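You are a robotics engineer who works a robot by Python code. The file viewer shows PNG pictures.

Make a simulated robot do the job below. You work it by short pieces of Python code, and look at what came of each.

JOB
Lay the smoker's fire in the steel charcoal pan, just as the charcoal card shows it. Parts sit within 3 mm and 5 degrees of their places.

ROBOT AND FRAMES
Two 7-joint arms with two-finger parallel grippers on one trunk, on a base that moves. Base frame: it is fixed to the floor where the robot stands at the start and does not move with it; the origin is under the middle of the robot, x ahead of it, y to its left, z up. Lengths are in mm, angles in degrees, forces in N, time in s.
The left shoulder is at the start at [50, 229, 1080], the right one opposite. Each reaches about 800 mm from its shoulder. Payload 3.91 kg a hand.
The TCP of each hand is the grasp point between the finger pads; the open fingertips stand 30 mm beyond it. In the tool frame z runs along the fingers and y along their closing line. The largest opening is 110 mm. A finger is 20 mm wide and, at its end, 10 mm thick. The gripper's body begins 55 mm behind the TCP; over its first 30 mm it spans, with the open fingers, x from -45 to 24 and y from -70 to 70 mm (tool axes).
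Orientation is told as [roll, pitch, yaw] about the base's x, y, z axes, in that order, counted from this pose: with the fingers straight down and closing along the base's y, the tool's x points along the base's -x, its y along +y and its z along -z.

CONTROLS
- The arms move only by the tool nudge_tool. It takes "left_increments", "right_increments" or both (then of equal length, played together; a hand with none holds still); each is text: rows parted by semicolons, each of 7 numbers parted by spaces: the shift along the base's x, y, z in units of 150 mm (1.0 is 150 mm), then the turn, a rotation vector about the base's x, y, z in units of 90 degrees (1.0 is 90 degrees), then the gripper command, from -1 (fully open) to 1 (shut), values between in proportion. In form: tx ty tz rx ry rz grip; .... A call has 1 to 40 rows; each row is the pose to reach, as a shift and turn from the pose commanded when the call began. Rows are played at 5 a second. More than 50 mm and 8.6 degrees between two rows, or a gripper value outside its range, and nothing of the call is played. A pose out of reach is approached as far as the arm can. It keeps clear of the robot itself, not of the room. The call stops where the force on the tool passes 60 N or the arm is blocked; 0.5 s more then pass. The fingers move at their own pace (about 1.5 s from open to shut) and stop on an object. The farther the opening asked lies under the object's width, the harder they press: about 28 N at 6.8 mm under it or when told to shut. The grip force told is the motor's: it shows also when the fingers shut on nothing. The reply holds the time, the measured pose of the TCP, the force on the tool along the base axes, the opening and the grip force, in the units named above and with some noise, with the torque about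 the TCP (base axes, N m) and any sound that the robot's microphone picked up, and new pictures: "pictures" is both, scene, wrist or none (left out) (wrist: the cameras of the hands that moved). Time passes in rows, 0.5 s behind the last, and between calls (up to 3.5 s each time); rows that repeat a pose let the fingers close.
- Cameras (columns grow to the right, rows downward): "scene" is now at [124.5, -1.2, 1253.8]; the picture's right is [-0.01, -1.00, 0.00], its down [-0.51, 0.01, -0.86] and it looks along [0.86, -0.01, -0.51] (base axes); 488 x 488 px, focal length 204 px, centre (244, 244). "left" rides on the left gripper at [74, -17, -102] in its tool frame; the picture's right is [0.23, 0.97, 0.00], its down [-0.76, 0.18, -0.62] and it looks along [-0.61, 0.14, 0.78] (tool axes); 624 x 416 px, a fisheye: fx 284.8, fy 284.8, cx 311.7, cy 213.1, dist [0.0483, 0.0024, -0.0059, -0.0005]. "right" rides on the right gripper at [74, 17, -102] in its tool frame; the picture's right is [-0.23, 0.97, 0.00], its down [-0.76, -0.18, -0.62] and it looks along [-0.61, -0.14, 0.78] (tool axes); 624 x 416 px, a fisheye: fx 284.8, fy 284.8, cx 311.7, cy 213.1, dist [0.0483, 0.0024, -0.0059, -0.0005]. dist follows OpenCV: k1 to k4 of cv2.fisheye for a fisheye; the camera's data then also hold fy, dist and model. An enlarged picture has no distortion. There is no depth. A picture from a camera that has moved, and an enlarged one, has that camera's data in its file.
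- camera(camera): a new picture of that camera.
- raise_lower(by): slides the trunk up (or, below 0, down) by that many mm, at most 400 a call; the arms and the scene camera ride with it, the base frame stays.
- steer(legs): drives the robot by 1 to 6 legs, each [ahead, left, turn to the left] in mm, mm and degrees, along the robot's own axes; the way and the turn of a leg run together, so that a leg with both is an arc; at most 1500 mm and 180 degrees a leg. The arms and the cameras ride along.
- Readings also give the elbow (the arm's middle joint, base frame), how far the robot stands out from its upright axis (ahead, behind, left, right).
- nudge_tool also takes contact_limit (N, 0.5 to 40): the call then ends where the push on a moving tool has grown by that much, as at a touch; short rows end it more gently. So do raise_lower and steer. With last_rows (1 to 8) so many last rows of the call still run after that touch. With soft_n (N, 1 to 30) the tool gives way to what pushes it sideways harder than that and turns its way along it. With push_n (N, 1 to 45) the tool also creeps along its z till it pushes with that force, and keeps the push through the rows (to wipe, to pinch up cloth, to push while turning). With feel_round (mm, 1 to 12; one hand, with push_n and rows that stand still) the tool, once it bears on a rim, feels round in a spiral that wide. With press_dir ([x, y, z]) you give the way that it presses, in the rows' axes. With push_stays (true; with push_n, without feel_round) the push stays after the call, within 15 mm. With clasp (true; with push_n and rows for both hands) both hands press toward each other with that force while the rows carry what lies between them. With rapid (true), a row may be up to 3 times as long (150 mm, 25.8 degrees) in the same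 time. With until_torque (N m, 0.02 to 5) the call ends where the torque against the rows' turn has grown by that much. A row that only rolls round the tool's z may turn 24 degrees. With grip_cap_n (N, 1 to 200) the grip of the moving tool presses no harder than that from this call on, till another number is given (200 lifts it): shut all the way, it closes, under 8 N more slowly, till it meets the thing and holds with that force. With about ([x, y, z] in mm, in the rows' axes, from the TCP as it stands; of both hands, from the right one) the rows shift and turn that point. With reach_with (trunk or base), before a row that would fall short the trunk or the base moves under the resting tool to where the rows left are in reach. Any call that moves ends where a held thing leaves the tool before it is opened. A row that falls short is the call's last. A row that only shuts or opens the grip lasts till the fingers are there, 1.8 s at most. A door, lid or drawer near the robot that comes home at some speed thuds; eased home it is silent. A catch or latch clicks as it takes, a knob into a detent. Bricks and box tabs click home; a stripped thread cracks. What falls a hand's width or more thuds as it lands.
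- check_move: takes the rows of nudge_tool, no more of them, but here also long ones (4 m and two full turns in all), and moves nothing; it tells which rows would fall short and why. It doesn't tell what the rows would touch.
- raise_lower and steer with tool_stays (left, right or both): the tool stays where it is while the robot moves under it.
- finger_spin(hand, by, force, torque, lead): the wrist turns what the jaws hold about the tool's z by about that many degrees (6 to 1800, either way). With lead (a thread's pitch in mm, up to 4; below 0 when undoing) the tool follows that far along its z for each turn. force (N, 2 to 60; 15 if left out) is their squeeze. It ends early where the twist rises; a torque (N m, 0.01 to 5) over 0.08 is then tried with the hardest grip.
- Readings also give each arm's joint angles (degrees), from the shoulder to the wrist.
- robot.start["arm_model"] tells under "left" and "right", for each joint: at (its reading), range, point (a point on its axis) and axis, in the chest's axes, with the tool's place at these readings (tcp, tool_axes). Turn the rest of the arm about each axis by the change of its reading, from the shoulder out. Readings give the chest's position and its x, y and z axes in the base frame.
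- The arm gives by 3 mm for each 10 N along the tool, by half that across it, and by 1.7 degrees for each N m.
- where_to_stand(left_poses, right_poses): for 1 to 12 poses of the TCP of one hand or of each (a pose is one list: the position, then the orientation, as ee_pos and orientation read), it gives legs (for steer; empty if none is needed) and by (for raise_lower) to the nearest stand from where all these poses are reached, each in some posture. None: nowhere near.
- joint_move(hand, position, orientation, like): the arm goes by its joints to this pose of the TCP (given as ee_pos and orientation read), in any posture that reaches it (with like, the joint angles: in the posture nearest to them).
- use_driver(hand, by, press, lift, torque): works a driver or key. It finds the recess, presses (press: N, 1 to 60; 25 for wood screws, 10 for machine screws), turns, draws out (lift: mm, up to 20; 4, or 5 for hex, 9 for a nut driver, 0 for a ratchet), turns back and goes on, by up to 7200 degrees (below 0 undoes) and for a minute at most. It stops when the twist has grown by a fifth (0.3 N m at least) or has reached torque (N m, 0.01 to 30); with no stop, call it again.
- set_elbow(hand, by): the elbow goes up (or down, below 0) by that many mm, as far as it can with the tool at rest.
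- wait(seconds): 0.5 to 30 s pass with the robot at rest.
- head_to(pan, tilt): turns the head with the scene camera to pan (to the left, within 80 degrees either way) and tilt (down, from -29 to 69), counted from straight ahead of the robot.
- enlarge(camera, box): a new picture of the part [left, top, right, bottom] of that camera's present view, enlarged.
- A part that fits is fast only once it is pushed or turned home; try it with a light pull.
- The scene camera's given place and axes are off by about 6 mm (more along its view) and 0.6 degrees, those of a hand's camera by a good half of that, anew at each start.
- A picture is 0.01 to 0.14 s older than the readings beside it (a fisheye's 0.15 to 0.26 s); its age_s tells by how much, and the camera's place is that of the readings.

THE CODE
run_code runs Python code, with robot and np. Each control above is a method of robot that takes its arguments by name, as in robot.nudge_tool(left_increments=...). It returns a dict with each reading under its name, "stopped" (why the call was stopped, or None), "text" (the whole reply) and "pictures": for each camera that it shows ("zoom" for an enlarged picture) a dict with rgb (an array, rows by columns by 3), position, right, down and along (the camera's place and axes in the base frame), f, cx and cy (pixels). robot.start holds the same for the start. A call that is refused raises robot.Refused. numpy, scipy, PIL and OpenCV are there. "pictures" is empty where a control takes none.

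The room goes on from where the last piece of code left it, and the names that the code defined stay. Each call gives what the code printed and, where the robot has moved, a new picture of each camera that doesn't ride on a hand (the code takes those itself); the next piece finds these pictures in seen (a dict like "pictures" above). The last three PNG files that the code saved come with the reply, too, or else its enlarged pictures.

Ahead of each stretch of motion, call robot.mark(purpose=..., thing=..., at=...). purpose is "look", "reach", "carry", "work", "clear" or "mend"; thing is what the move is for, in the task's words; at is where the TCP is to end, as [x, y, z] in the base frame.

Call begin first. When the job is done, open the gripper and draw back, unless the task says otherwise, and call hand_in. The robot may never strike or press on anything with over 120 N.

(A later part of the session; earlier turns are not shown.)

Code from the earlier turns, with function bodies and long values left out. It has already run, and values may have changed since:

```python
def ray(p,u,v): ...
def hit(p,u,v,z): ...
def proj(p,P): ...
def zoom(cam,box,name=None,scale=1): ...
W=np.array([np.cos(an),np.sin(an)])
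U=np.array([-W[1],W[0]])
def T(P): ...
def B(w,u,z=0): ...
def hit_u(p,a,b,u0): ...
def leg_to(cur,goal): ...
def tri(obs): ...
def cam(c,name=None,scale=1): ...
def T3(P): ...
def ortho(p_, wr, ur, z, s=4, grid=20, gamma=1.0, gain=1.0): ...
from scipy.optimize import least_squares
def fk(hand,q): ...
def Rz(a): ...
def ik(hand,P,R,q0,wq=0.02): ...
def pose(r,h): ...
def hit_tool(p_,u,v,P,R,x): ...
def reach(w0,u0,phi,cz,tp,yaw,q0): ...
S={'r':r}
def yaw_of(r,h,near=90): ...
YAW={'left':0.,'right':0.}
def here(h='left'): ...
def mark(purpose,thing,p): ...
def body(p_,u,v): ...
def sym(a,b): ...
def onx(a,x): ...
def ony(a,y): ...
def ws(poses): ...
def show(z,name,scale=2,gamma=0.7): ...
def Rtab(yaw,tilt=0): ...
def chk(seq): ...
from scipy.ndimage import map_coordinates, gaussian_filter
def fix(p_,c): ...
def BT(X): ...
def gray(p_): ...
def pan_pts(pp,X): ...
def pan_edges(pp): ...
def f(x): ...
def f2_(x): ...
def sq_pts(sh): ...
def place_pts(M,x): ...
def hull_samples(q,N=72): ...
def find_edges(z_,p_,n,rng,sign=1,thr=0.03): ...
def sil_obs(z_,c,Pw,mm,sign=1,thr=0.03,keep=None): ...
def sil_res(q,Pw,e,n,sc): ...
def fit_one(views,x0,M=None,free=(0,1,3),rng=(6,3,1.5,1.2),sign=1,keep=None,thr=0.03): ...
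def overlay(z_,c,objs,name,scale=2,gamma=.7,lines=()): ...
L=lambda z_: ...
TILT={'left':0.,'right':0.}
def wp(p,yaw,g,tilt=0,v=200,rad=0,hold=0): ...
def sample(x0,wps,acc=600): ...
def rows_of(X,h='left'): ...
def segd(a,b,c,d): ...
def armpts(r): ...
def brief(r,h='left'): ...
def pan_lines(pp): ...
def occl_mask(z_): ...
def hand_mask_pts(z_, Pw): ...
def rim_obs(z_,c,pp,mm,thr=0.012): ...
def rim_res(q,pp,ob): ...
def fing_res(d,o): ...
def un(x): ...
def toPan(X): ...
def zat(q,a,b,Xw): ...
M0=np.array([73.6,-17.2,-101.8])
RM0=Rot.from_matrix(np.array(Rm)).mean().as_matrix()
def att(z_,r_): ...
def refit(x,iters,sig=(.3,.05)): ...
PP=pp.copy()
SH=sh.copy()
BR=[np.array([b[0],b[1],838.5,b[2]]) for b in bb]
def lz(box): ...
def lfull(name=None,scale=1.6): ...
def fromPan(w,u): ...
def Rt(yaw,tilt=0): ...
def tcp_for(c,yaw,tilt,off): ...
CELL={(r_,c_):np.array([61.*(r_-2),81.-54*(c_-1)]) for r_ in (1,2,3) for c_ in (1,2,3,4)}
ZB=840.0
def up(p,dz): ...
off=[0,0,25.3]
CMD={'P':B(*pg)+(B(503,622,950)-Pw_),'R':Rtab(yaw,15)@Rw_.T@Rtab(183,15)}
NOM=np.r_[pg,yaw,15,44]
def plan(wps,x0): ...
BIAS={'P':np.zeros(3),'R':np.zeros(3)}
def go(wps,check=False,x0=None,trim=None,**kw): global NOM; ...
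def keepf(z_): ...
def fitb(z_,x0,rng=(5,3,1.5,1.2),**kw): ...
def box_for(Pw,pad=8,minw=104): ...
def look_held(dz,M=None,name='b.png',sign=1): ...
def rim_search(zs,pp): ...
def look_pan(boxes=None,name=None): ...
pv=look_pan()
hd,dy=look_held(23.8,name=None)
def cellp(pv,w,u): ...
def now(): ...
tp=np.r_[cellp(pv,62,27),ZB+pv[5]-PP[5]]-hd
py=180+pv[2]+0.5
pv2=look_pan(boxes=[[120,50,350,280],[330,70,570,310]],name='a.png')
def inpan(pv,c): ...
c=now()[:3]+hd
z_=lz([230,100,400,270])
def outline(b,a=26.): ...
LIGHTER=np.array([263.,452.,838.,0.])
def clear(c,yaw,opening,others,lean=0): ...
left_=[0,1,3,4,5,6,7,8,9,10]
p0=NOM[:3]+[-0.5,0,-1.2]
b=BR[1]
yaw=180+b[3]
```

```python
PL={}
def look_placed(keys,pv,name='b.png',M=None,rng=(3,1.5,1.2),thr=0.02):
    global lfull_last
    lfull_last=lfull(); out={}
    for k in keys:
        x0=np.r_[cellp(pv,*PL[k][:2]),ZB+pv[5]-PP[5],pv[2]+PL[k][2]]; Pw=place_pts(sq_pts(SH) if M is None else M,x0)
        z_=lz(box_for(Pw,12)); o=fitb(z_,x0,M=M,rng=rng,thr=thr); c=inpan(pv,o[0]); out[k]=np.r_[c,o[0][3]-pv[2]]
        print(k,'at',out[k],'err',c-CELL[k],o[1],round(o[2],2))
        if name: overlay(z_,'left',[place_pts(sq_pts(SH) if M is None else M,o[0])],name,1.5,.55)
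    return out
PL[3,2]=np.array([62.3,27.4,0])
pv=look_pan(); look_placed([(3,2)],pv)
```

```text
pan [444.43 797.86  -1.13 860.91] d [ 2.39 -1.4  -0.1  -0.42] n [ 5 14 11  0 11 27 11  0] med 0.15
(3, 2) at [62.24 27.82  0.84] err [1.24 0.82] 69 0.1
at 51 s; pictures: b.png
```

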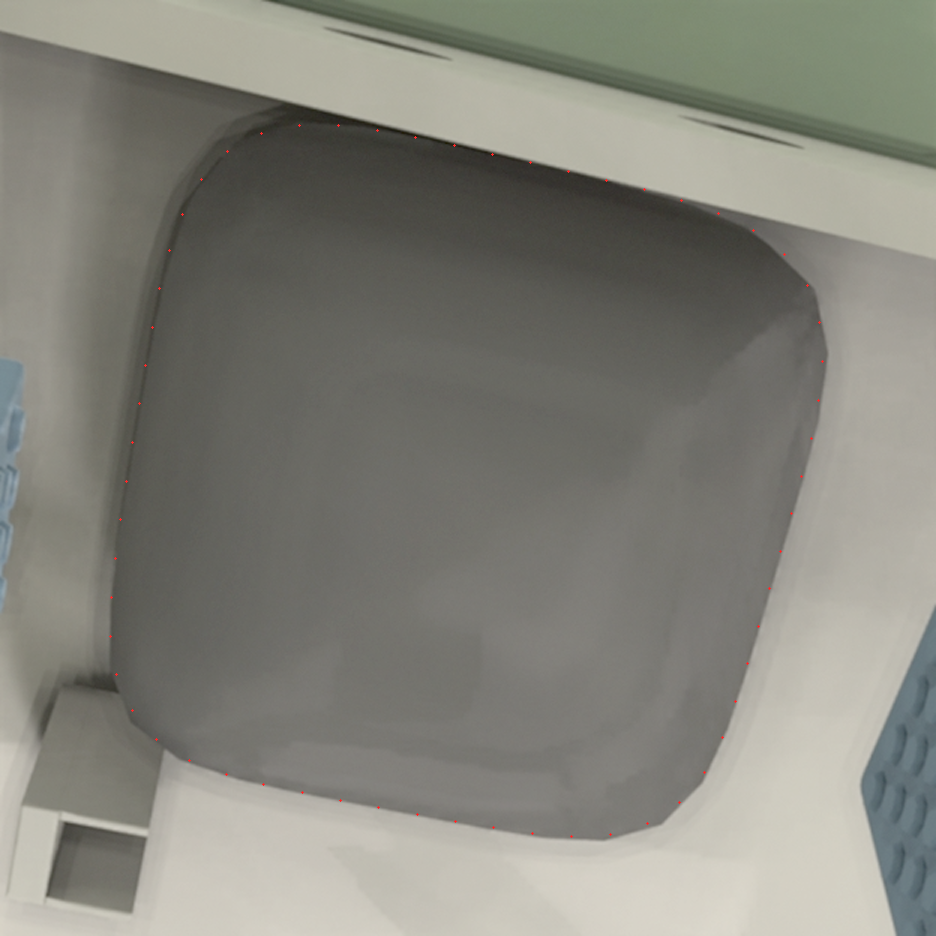

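```python
PL[3,2]=np.array([62.2,27.8,0.8])
BIAS['P']=np.r_[1.6*W-2.2*U,-0.3]; BIAS['R']=np.zeros(3)
NOM[:3]=T3(CMD['P']-BIAS['P'])
def attn(z_):
    P=B(*NOM[:3]); R=Rtab(NOM[3],NOM[4]); z_['position']=P+R@M0; z_['right'],z_['down'],z_['along']=(R@RM0).T; z_['nom']=NOM.copy(); return z_
def lz(box): return attn(zoom('left',box))
def lfull(name=None,scale=1.6):
    global lfull_last
    lfull_last=attn(cam('left',name,scale)); return lfull_last
def now(): return NOM.copy()
def look_held(dz,M=None,name='b.png',sign=1,thr=0.02):
    z_=lz([250,105,390,245] if NOM[4]>5 else [245,105,395,255]); t=NOM[:3]; c=t+Rt(NOM[3],NOM[4])[:,2]*dz/np.cos(np.radians(NOM[4]))
    o=fitb(z_,[*c,NOM[3]],M=M,rng=(4,2,1.2,1.2),sign=sign,thr=thr)
    if name: overlay(z_,'left',[place_pts(sq_pts(SH) if M is None else M,o[0])],name,1.3,.55)
    print('held: centre-tcp',o[0][:3]-t,'dyaw',round(o[0][3]-NOM[3],1),o[1],round(o[2],2)); return o[0][:3]-t,o[0][3]-NOM[3]
def look_tray(i,name='b.png'):
    lfull(); z_=lz(box_for(place_pts(sq_pts(SH),BR[i]),14)); o=fitb(z_,BR[i],rng=(4,2,1.2,1.2),thr=0.02)
    print('tray',i,o[0],'d',o[0]-BR[i],o[1],round(o[2],2))
    if name: overlay(z_,'left',[place_pts(sq_pts(SH),o[0])],name,1.3,.6)
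    return o[0]
b=BR[1]; yaw=180+b[3]; pg=tcp_for(b[:3],yaw,15,off); p0=NOM[:3].copy()
mark('reach','briquette for far row, fourth place',pg)
r=go([wp(up(p0,45),py,62,15,v=120,rad=30),wp(up(pg,75),yaw,62,15,v=180,rad=30),wp(up(pg,36),yaw,62,15,v=70)])
lfull('a.png'); nb=look_tray(1)
```

```text
13 rows, aim [509.6 528.8 898.9 182.9  15.   62. ]
t 54.3 stop None | tcp [511.4 528.8 897.2] oerr [0.1  0.   0.14] F [0.9, 0.0, -0.2] grip 62.2 0.0 | elb [ 250.  692. 1221.] card 158 180 q [  67.   66. -100.   46.  -88.   52.   52.] cz 1278.8
tray 1 [515.53 529.08 838.5    2.44] d [-0.66 -0.02  0.   -0.44] 72 0.17
at 54 s; pictures: scene, a.png, b.png
```

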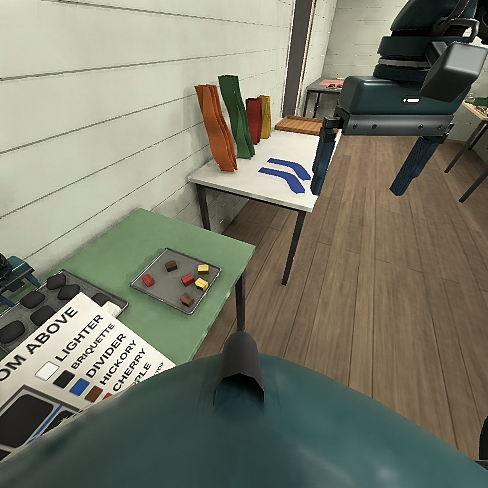

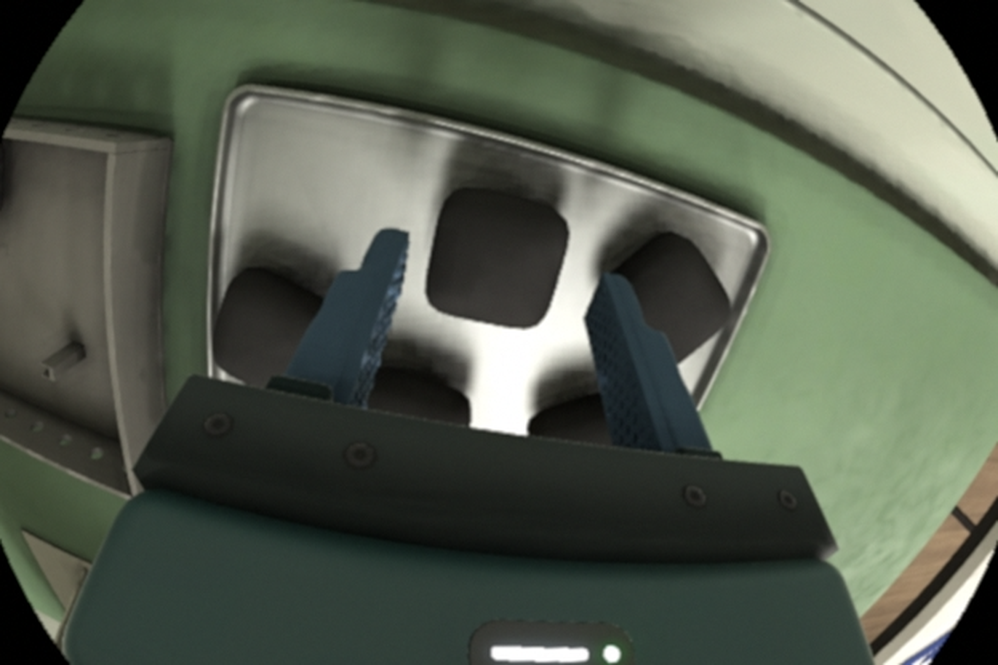

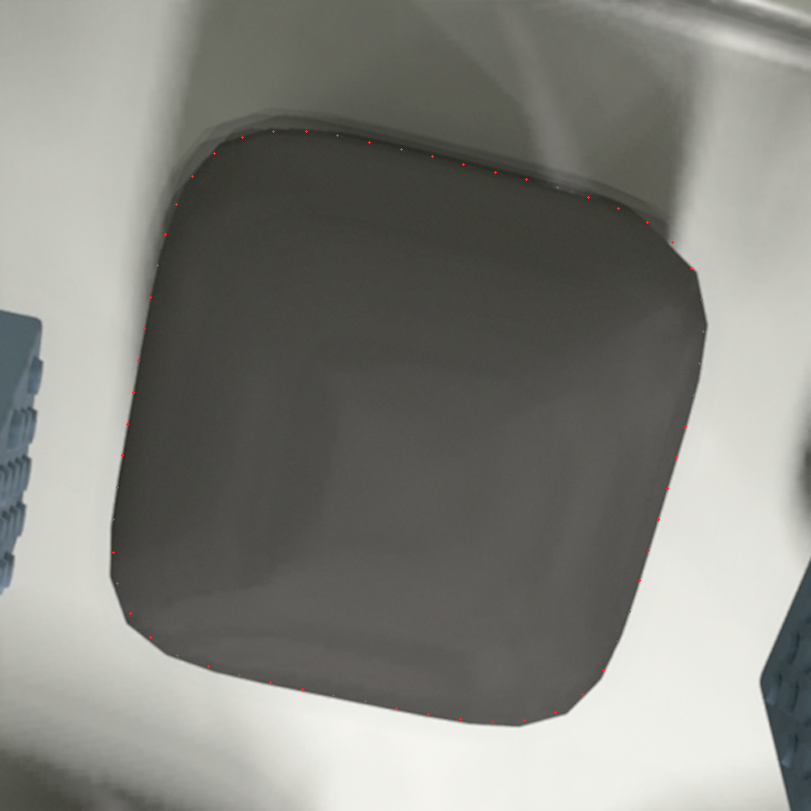

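```python
def pick(nb,yaw,tilt,thing,opening=62,shift=0,offz=None,gz=44,cap=14):
    of=[0,0,24.44/np.cos(np.radians(tilt))] if offz is None else [0,0,offz]
    pg=tcp_for(nb[:3],yaw,tilt,of)+Rt(yaw,tilt)[:,1]*shift
    mark('reach',thing,pg)
    dz=NOM[2]-pg[2]
    go([wp(up(pg,dz-6),yaw,opening,tilt,v=25,rad=4),wp(pg,yaw,opening,tilt,v=25,hold=1),wp(pg,yaw,gz,tilt,hold=1)],contact_limit=5,grip_cap_n=cap)
    return pg
def carry(tp,yaw,tilt,thing,hov=45,high=72,v=170):
    p0=NOM[:3].copy(); y0=NOM[3]; t0=NOM[4]; g_=NOM[5]; zt=max(p0[2],tp[2])+high
    mark('carry',thing,tp)
    return go([wp([p0[0],p0[1],zt],y0,g_,t0,v=90,rad=30),wp([tp[0],tp[1],zt],yaw,g_,tilt,v=v,rad=24),wp(up(tp,hov),yaw,g_,tilt,v=60)])
th='briquette for far row, fourth place'
pick(nb,180+nb[3],15,th,shift=-1.0)
assert 48<S['r']['left_grip_width']<53
py=180+PP[2]; tp=tcp_for([*fromPan(62,-64),ZB],py,15,off)
carry(tp,py,15,th)
lfull('a.png'); pv=look_pan(); hd,dy=look_held(24.4)
```

```text
11 rows, aim [508.9 529.8 862.9 182.4  15.   44. ]
t 57.4 stop None | tcp [510.5 529.2 862.1] oerr [0.09 0.2  0.09] F [-0.1, -0.3, 0.0] grip 50.6 13.7 | elb [ 244.  670. 1195.] card 138 157 q [ 62.  60. -99.  38. -84.  48.  48.] cz 1278.8
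12 rows, aim [496.3 734.3 909.4 179.   15.   44. ]
t 60.2 stop None | tcp [497.3 733.5 910.2] oerr [ 0.19 -0.   -0.01] F [0.6, -0.1, 0.0] grip 50.5 13.1 | elb [ 225.  829. 1274.] card 193 208 q [  61.   94. -105.   65.  -77.   39.   34.] cz 1277.0
pan [441.83 799.09  -1.12 861.39] d [-0.21 -0.17 -0.09  0.06] n [ 5  9  0  0  5 24  0  0] med 0.12
held: centre-tcp [  4.25  -0.13 -24.4 ] dyaw -0.5 48 0.11
at 60 s; pictures: scene, a.png, b.png
```

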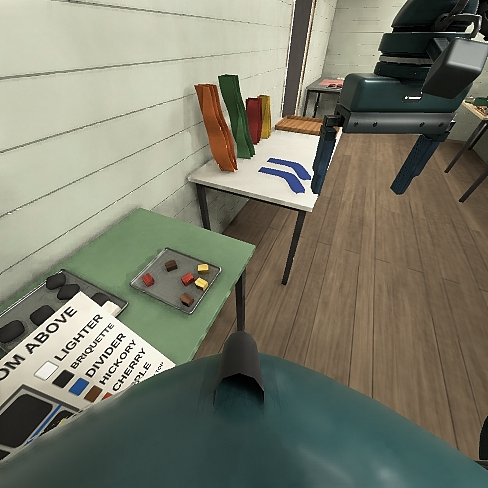

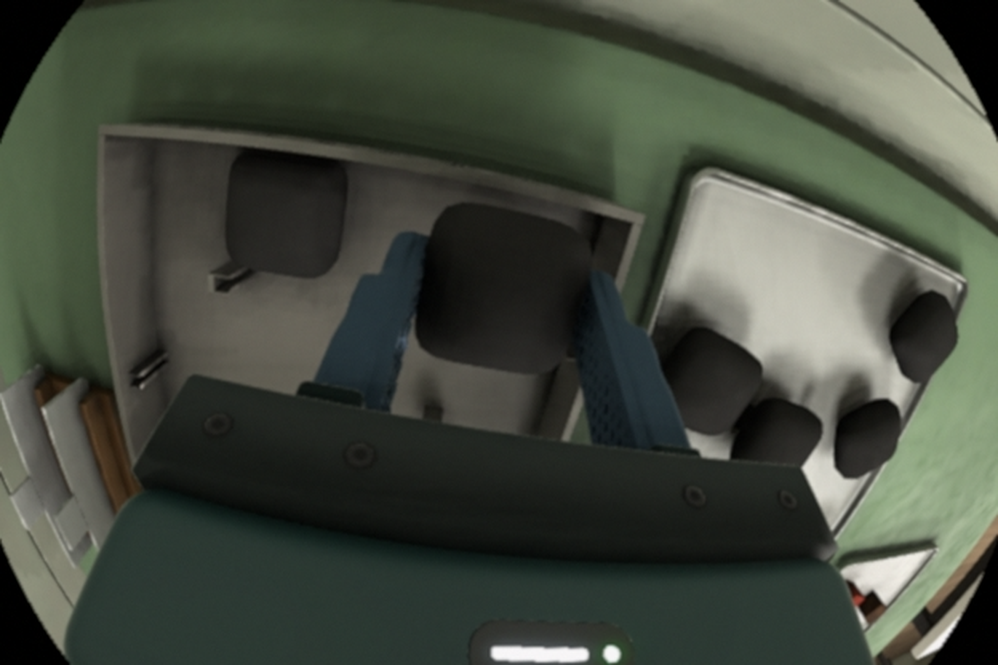

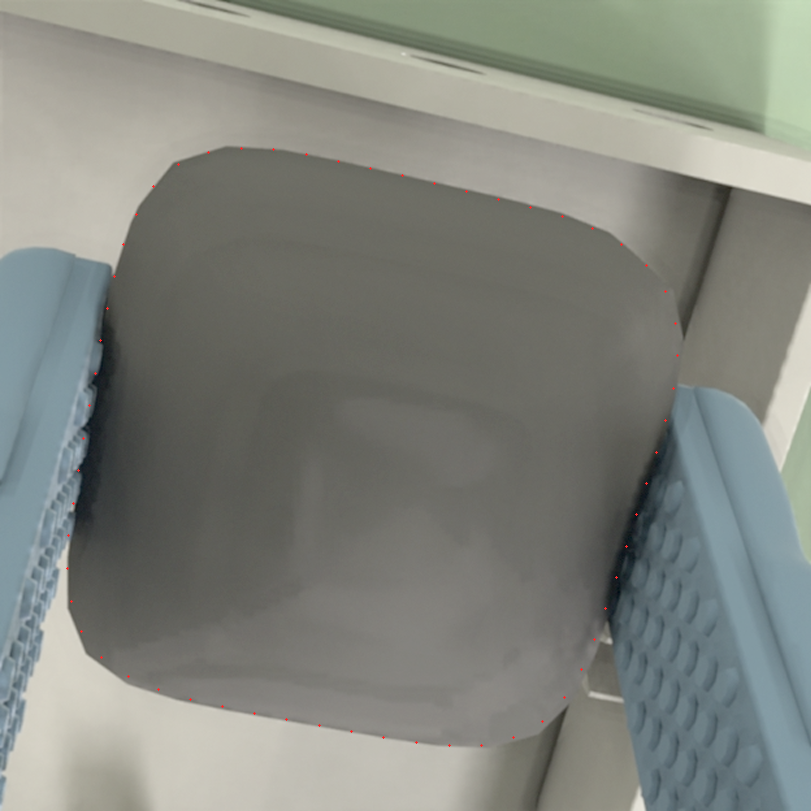

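```python
def pdir(pv,w,u): return np.r_[Rz(pv[2])[:2,:2]@[w,u],0]
tp=np.r_[cellp(pv,61.8,-64),ZB+pv[5]-PP[5]-0.8]-hd; py=180+pv[2]
mark('carry',th,tp)
t2=up(tp,33)+pdir(pv,-2,-11.5)
go([wp(up(tp,37),py,44,15,v=25,rad=4),wp(tp,py,44,15,v=25,hold=1),wp(tp,py,56,15,hold=1),wp(up(tp,33),py,56,15,v=25),wp(t2,py,82,15,v=25,hold=1)],contact_limit=5)
lfull('a.png'); pv=look_pan(); PL[3,4]=np.array([62,-64,0.]); o=look_placed([(3,4)],pv)
```

```text
23 rows, aim [495.9 722.6 896.7 178.9  15.   82. ]
t 65.3 stop None | tcp [496.8 721.4 896.5] oerr [ 0.19 -0.    0.07] F [-0.6, 0.1, 0.3] grip 81.7 0.0 | elb [ 231.  820. 1264.] card 186 202 q [  59.   91. -105.   64.  -76.   38.   35.] cz 1277.0
pan [441.66 799.49  -1.15 861.21] d [-0.38  0.23 -0.11 -0.12] n [11 10  0  0 14 21  0  0] med 0.14
(3, 4) at [ 62.31 -63.87   0.59] err [ 1.31 17.13] 70 0.15
at 65 s; pictures: scene, a.png, b.png
```

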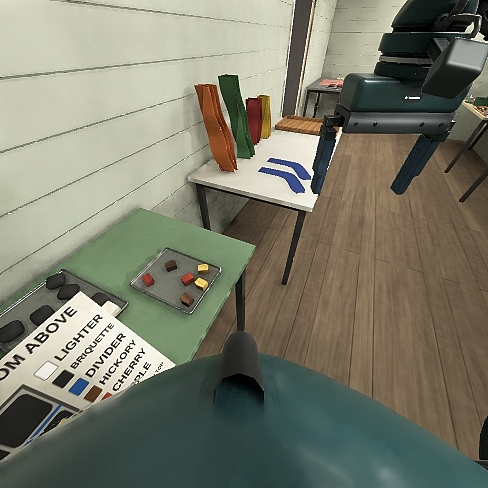

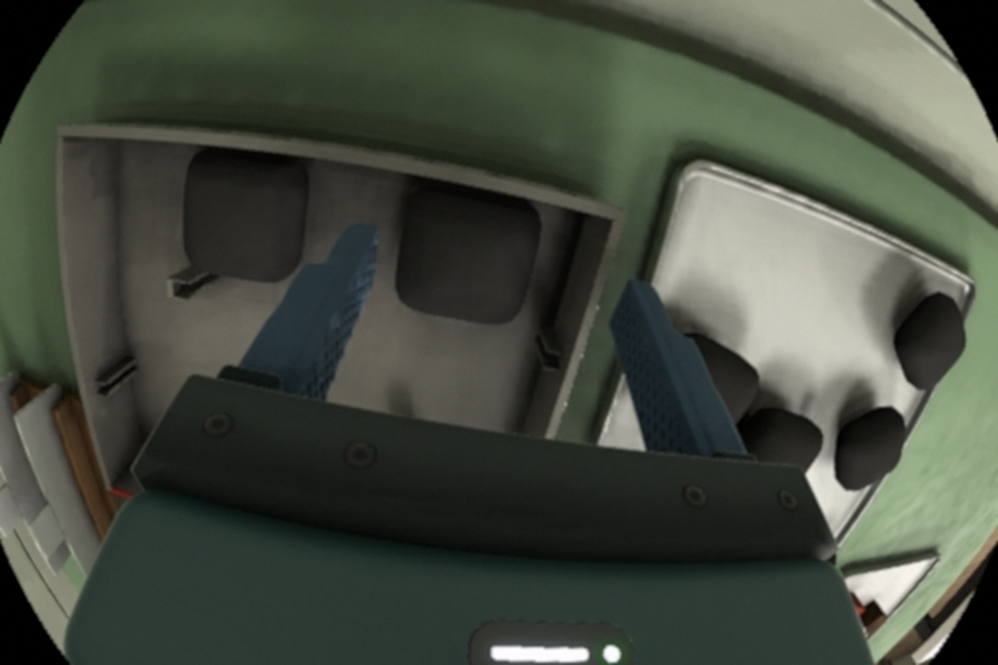

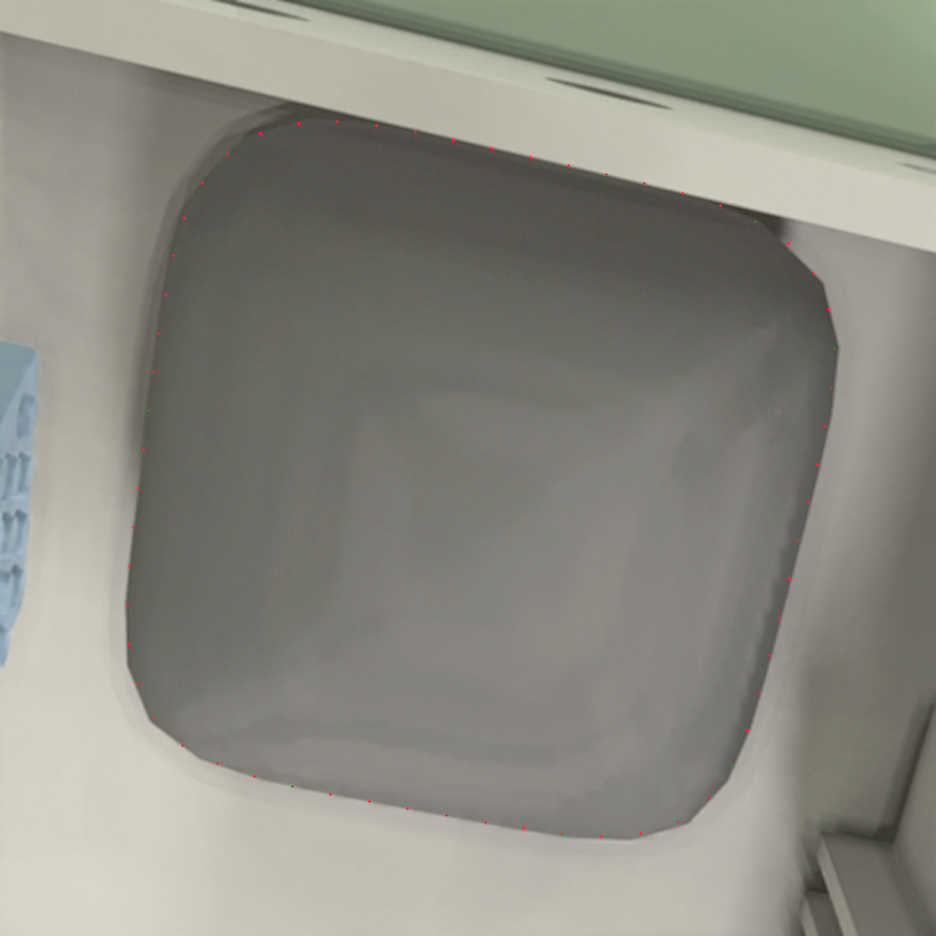

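```python
zf=ZB+pv[5]-PP[5]
pa=tcp_for([*cellp(pv,62.3,-75.5),zf],py,15,off); pb=tcp_for([*cellp(pv,62.3,-96.7),zf],py,15,off)
mark('work',th,pb)
go([wp(pa,py,82,15,v=25,rad=2),wp(pb,py,82,15,v=20,hold=1),wp(pb+pdir(pv,0,3),py,82,15,v=25,rad=2),wp(up(pb,36)+pdir(pv,0,4),py,82,15,v=25)],contact_limit=4)
lfull('a.png'); pv=look_pan(); PL[3,4]=np.array([62.3,-81.5,0.]); o=look_placed([(3,4)],pv)
```

```text
21 rows, aim [495.6 705.7 900.3 178.9  15.   82. ]
t 69.9 stop None | tcp [496.3 706.6 900.9] oerr [ 0.19 -0.    0.07] F [0.5, 0.4, -0.4] grip 81.7 0.1 | elb [ 232.  816. 1265.] card 187 204 q [  60.   90. -103.   65.  -80.   39.   39.] cz 1277.0
pan [441.47 798.95  -1.2  860.96] d [-0.57 -0.31 -0.17 -0.37] n [21  8  0  0 24 20  0  0] med 0.16
(3, 4) at [ 62.12 -81.07   1.62] err [ 1.12 -0.07] 64 0.14
at 70 s; pictures: scene, a.png, b.png
```

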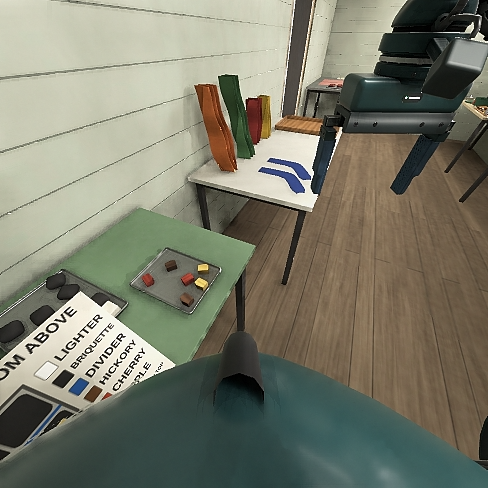

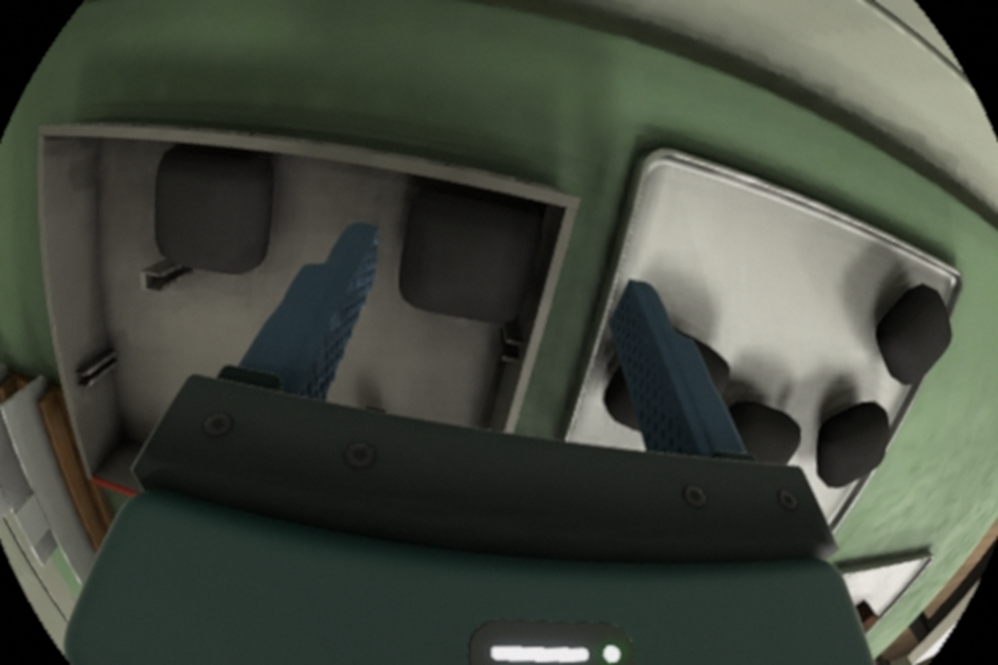

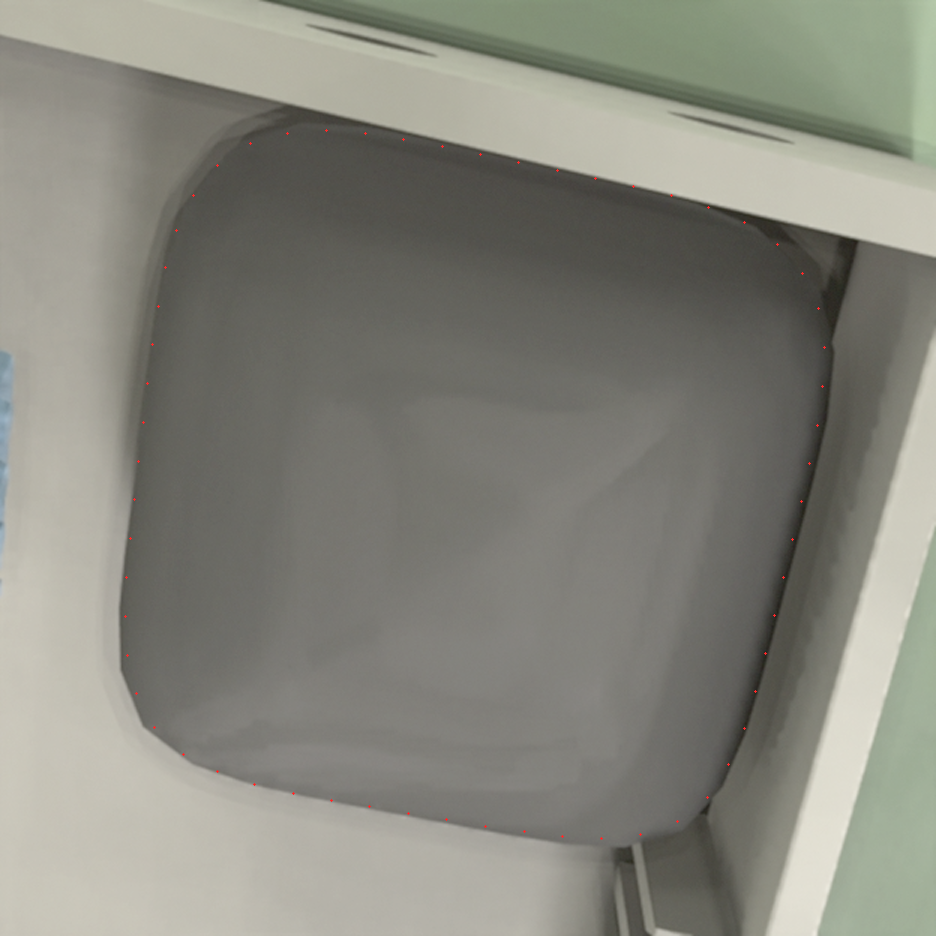

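```python
PL[3,4]=o[3,4]
def reach(c,yaw,tilt,thing,opening=62,hov=36,high=78,v=180,offz=None):
    of=[0,0,24.44/np.cos(np.radians(tilt))] if offz is None else [0,0,offz]
    pg=tcp_for(c[:3],yaw,tilt,of); p0=NOM[:3].copy(); zt=max(pg[2]+high,p0[2]+25)
    mark('reach',thing,pg)
    return go([wp([p0[0],p0[1],zt],NOM[3],NOM[5],NOM[4],v=110,rad=30),wp([pg[0],pg[1],zt],yaw,opening,tilt,v=v,rad=34),wp(up(pg,hov),yaw,opening,tilt,v=70)])
th='briquette for near row, third place'
reach(BR[0],180+BR[0][3],20,th,opening=64)
lfull('a.png'); nb=look_tray(0)
```

```text
12 rows, aim [509.5 457.9 898.9 148.3  20.   64. ]
t 72.9 stop None | tcp [509.4 456.6 899.4] oerr [ 0.08 -0.05  0.  ] F [0.5, 0.2, 1.2] grip 64.0 0.1 | elb [ 249.  666. 1209.] card 148 171 q [ 66.  61. -94.  43. -86.  45.  17.] cz 1274.3
tray 0 [515.42 454.05 838.5  -32.28] d [-1.69  0.86  0.   -0.61] 72 0.08
at 73 s; pictures: scene, a.png, b.png
```

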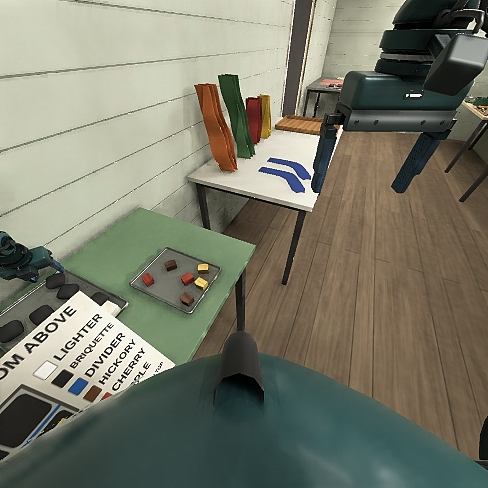

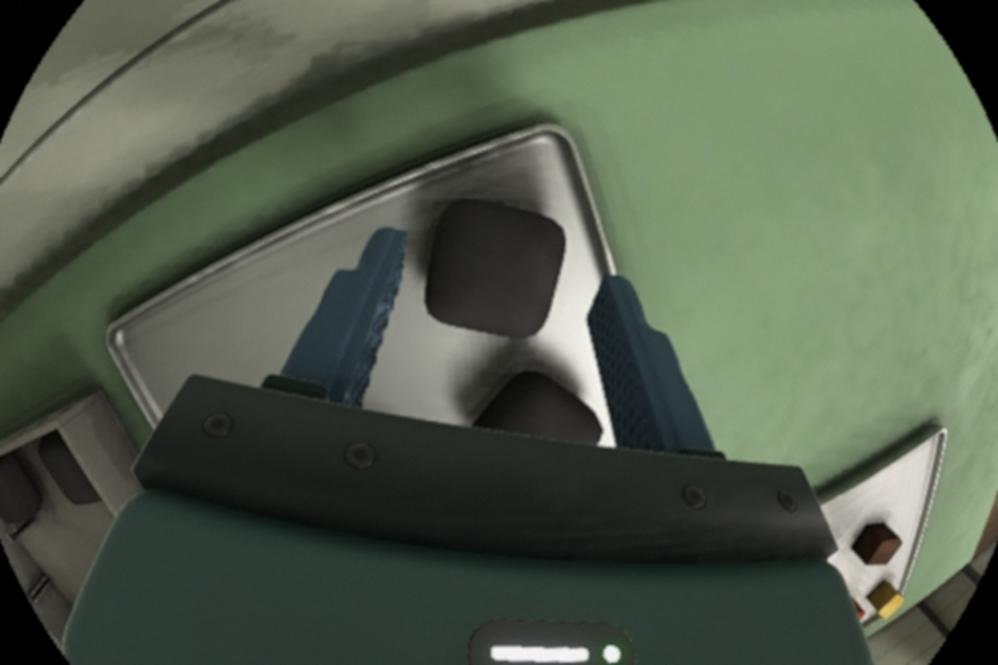

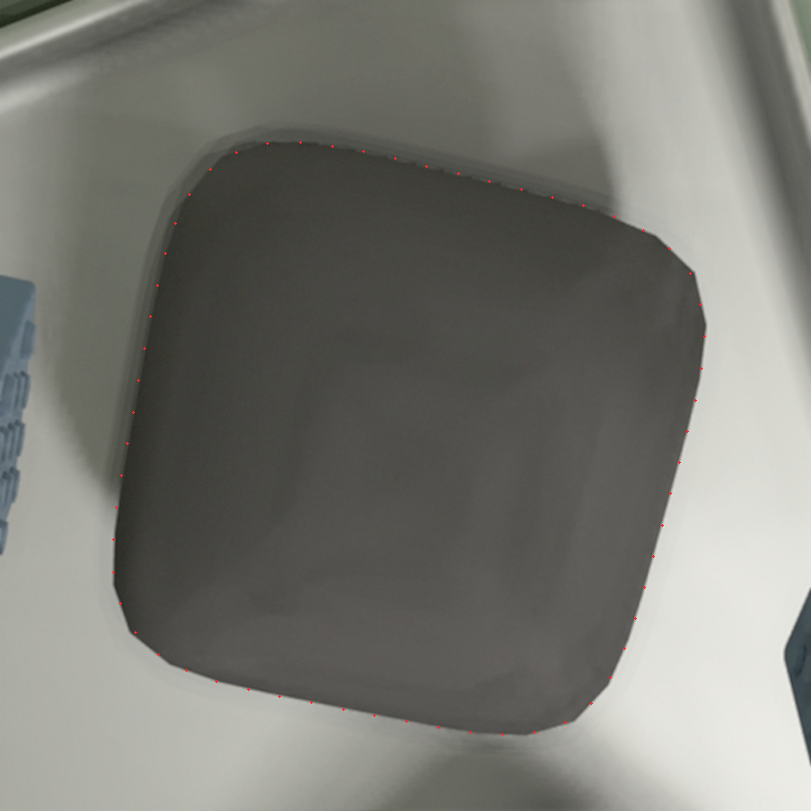

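```python
pick(nb,180+nb[3],20,th,opening=64)
assert 48<S['r']['left_grip_width']<53
py=180+PP[2]; tp=tcp_for([*fromPan(-62.3,-27),ZB],py,20,[0,0,26])
carry(tp,py,20,th)
lfull('a.png'); pv=look_pan(boxes=[[110,10,350,250],[300,30,560,290]],name='c.png'); hd,dy=look_held(24.4)
```

```text
11 rows, aim [507.9 458.8 862.9 147.7  20.   44. ]
t 76.2 stop None | tcp [508.6 458.4 864.4] oerr [ 0.08 -0.05  0.11] F [0.5, 0.3, 0.0] grip 50.5 12.4 | elb [ 237.  651. 1180.] card 125 141 q [ 61.  56. -92.  35. -81.  42.  11.] cz 1274.3
16 rows, aim [370.4 773.5 909.4 179.   20.   44. ]
t 79.8 stop None | tcp [371.5 774.7 909. ] oerr [-0.1 -0.2 -0.2] F [-0.5, 0.1, -1.1] grip 50.5 12.3 | elb [ 164.  907. 1320.] card 225 151 q [  62.  114. -113.  102. -119.   30.   74.] cz 1273.9
pan [441.77 799.16  -0.95 860.16] d [-0.27 -0.1   0.08 -1.17] n [22  0 15  5 23  0 15 12] med 0.16
held: centre-tcp [  8.69  -0.21 -24.4 ] dyaw -0.1 54 0.17
at 80 s; pictures: scene, a.png, c.png, b.png
```

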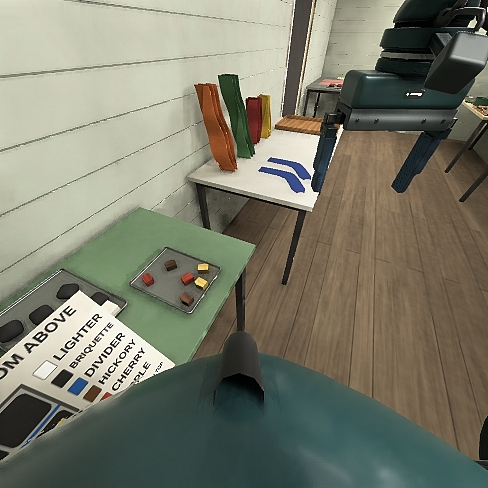

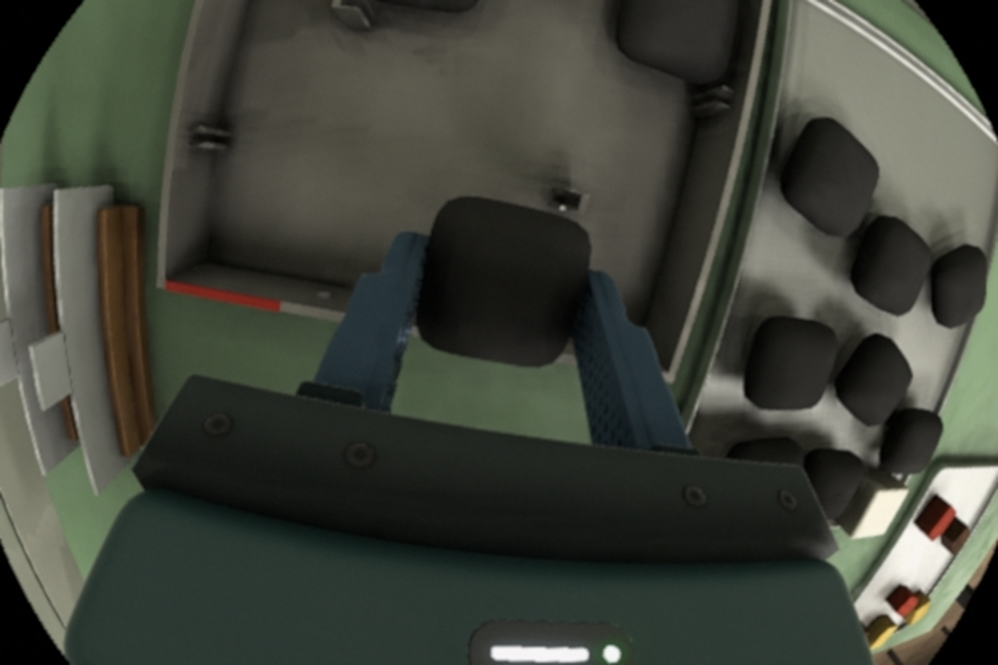

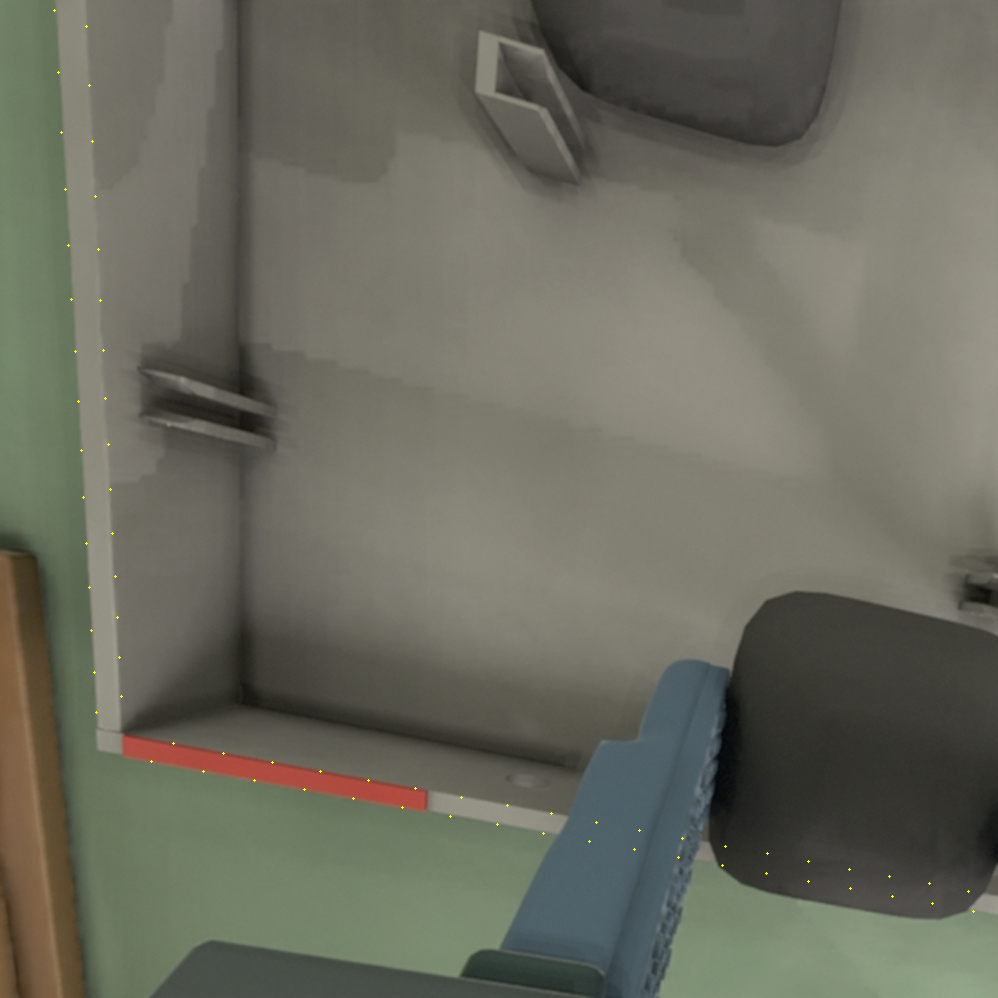

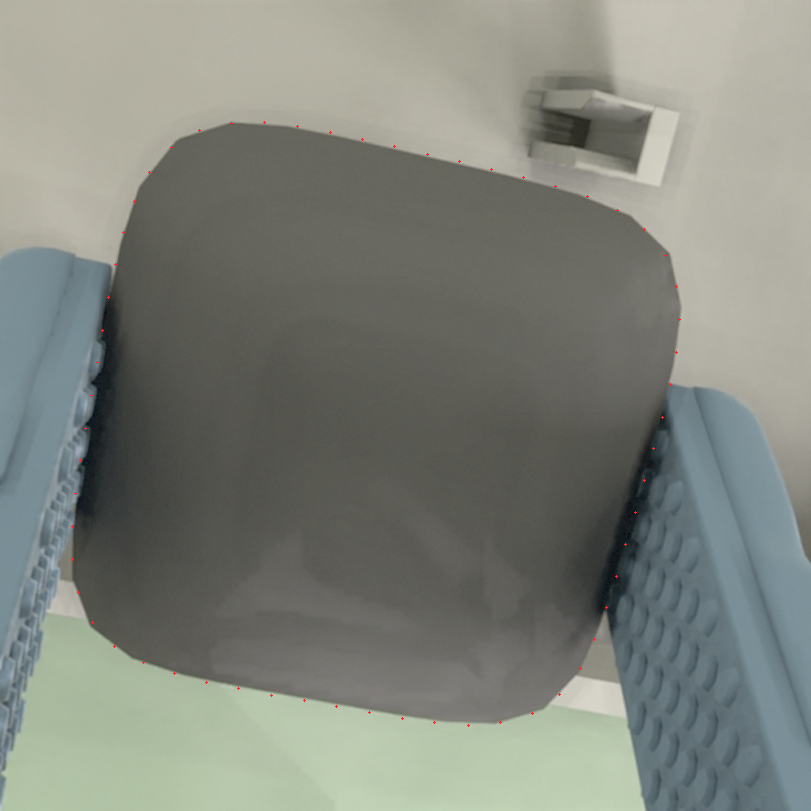

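```python
tp=np.r_[cellp(pv,-62.4,-27),ZB+pv[5]-PP[5]-0.6]-hd; py=180+pv[2]
mark('carry',th,tp)
go([wp(up(tp,37),py,44,20,v=25,rad=4),wp(tp,py,44,20,v=25,hold=1),wp(tp,py,60,20,hold=1),wp(up(tp,36),py,62,20,v=25)],contact_limit=5)
lfull('a.png'); pv=look_pan(boxes=[[110,10,350,250],[300,30,560,290]]); PL[1,3]=np.array([-62,-27,0.]); o=look_placed([(1,3)],pv); PL[1,3]=o[1,3]
```

```text
21 rows, aim [370.2 773.4 898.6 179.1  20.   62. ]
t 82.6 stop stopped in row 11 (left hand): the force on the tool changed by as much as was asked; the commanded pose now lies on the row's line, as far along as the tool got | tcp [370.6 772.6 865.2] oerr [-0.1  -0.2  -0.38] F [0.2, 0.4, 0.0] grip 50.5 12.3 | elb [ 187.  887. 1293.] card 206 140 q [  64.  107. -123.   97. -127.   24.   85.] cz 1273.9
   {'stopped in row 11 (left hand)': "the force on the tool changed by as much as was asked; the commanded pose now lies on the row's line, as far along as the tool got"}
time_s: 82.6
left_ee_pos: [1433.2, 37.2, 865.2]
left_orientation: [0.1, 20.2, 129.7]
left_ft_force: [0.2, 0.4, 0.0]
left_torque: [0.04, -0.01, -0.02]
left_grip_width: 50.5
left_finger_force: 12.3
left_joint angles: [64.5, 106.9, -122.8, 96.9, -127.1, 24.1, 85.0]
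left_elbow: [1399.5, 250.6, 1293.3]
right_ee_pos: [599.2, 161.2, 1300.9]
right_orientation: [0.1, 0.0, -113.7]
right_ft_force: [1.5, -0.8, 0.1]
right_torque: [-0.01, 0.02, 0.02]
right_grip_width: 110.1
right_finger_force: 0.0
right_joint angles: [107.2, 40.7, -69.8, 105.7, -66.9, 115.5, -107.4]
right_elbow: [409.6, 350.2, 1355.3]
left joints allow a turn about the tool's z of: [310.0, -140.0]
trunk travel left (down, up): [-494.0, 9.0]
robot x, y, heading: [905.8, 442.3, -113.7]
stands out: [426.0, 295.0, 703.0, 485.0]
chest position: [905.4, 444.2, 1273.9]
chest axes: [[-0.4016, -0.9158, 0.0], [0.9158, -0.4016, 0.0001], [-0.0001, 0.0, 1.0]]
head pan, tilt: [-0.1, 44.9]
stops so far: 2
stopped in row 11 (left hand): the force on the tool changed by as much as was asked; the commanded pose now lies on the row's line, as far along as the tool got
Traceback (most recent call last):
  File "code56", line 4, in <module>
    go([wp(up(tp,37),py,44,20,v=25,rad=4),wp(tp,py,44,20,v=25,hold=1),wp(tp,py,60,20,hold=1),wp(up(tp,36),py,62,20,v=25)],contact_limit=5)
    ~~^^^^^^^^^^^^^^^^^^^^^^^^^^^^^^^^^^^^^^^^^^^^^^^^^^^^^^^^^^^^^^^^^^^^^^^^^^^^^^^^^^^^^^^^^^^^^^^^^^^^^^^^^^^^^^^^^^^^^^^^^^^^^^^^^^^^
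  File "code41", line 37, in go
    CMD['P'],CMD['R']=pose(r,'left'); NOM[:3]=T3(CMD['P']); NOM[5]=r['left_grip_width']; print(r['text']); raise RuntimeError('stopped')
                                                                                                           ^^^^^^^^^^^^^^^^^^^^^^^^^^^^^
RuntimeError: stopped
at 83 s; pictures: scene
```

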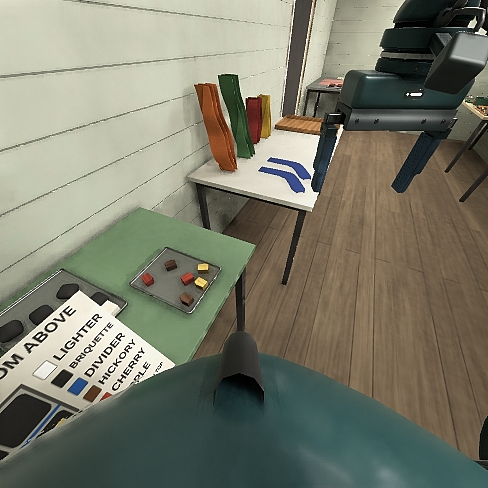

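```python
def setnom(x_):
    global NOM
    NOM=np.array(x_,float); CMD['P']=B(*NOM[:3])+BIAS['P']; CMD['R']=Rtab(NOM[3],NOM[4]); YAW['left']=NOM[3]; TILT['left']=NOM[4]
setnom([tp[0],tp[1],864.7,py,20,44])
_go=go
def go(wps,**kw):
    x0=NOM.copy()
    try: return _go(wps,**kw)
    except RuntimeError as e:
        if str(e)!='stopped': raise
        import re
        k=int(re.search(r'row (\d+)',S['r']['stopped']).group(1)); X=np.vstack([x0,S['X']])[max(0,k-3):k+1]
        D=np.concatenate([np.linspace(X[i],X[i+1],30) for i in range(len(X)-1)]); m=T3(np.array(S['r']['left_ee_pos']))
        x_=D[np.argmin(np.linalg.norm(D[:,:3]-m,axis=1))].copy(); x_[5]=X[-1,5]; setnom(x_); print('NOM now',NOM); raise
lfull('a.png'); pv=look_pan(boxes=[[90,10,340,260],[310,30,570,300]]); hd2,dy=look_held(24.4)
c=NOM[:3]+hd2; print(inpan(pv,c),c[2]-(ZB+pv[5]-PP[5]))
```

```text
pan [439.62 796.03  -0.7  856.09] d [-2.42 -3.22  0.34 -5.24] n [20  0  0 12 20  0  0 17] med 0.1
held: centre-tcp [  8.9   -0.15 -24.4 ] dyaw 0.2 50 0.04
[-60.2  -23.51] 5.536074890314126
at 83 s; pictures: a.png, b.png
```

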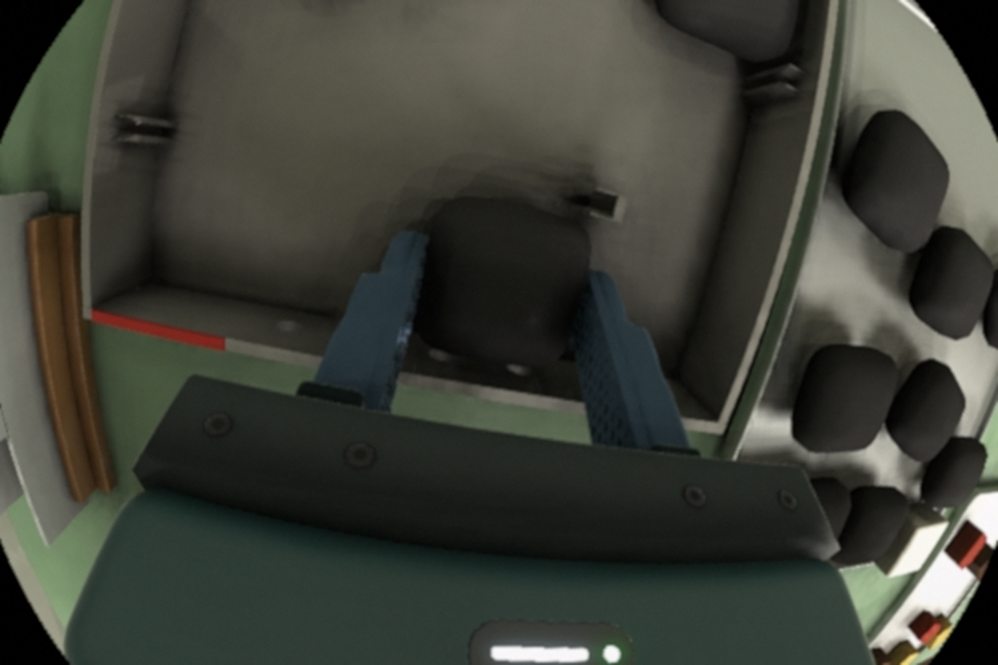

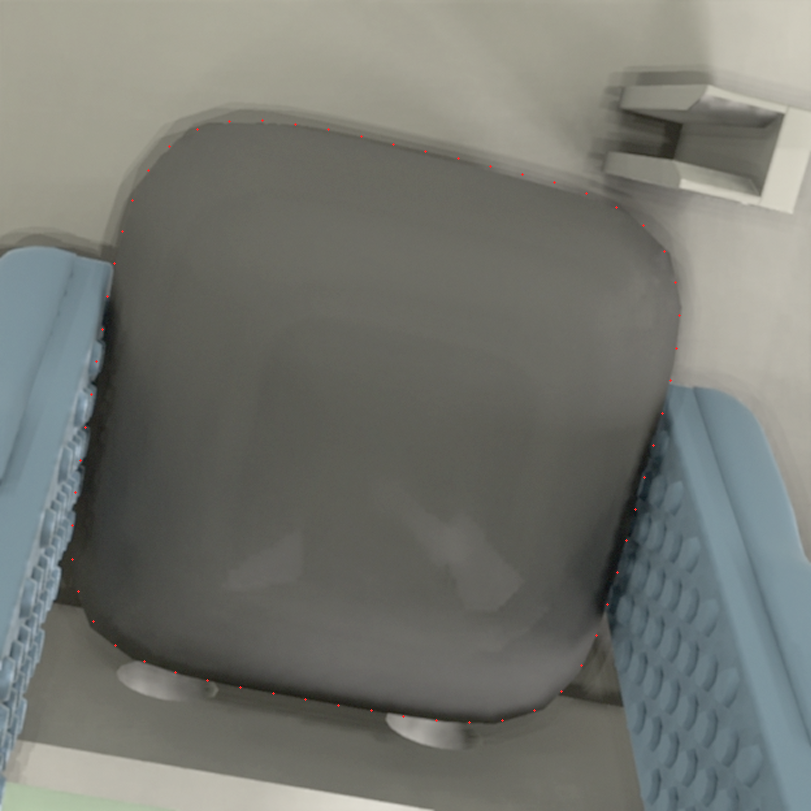

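```python
pv=look_pan(boxes=[[45,90,195,240],[150,170,300,320],[380,130,540,290]],name='a.png')
c=NOM[:3]+hd2; print(inpan(pv,c),c[2]-(ZB+pv[5]-PP[5]))
z_=lz([250,105,390,245]); print(toPan(T3(hit(fix(z_,'left'),793/1.3,212/1.3,852.8))))
```

```text
pan [441.93 800.03  -0.8  860.97] d [-0.11  0.77  0.24 -0.35] n [11  0  8  9 11  0  8 16] med 0.18
[-62.41 -27.65] 0.6540050371053212
[-34.33 -56.28 852.8 ]
at 83 s; pictures: a.png
```

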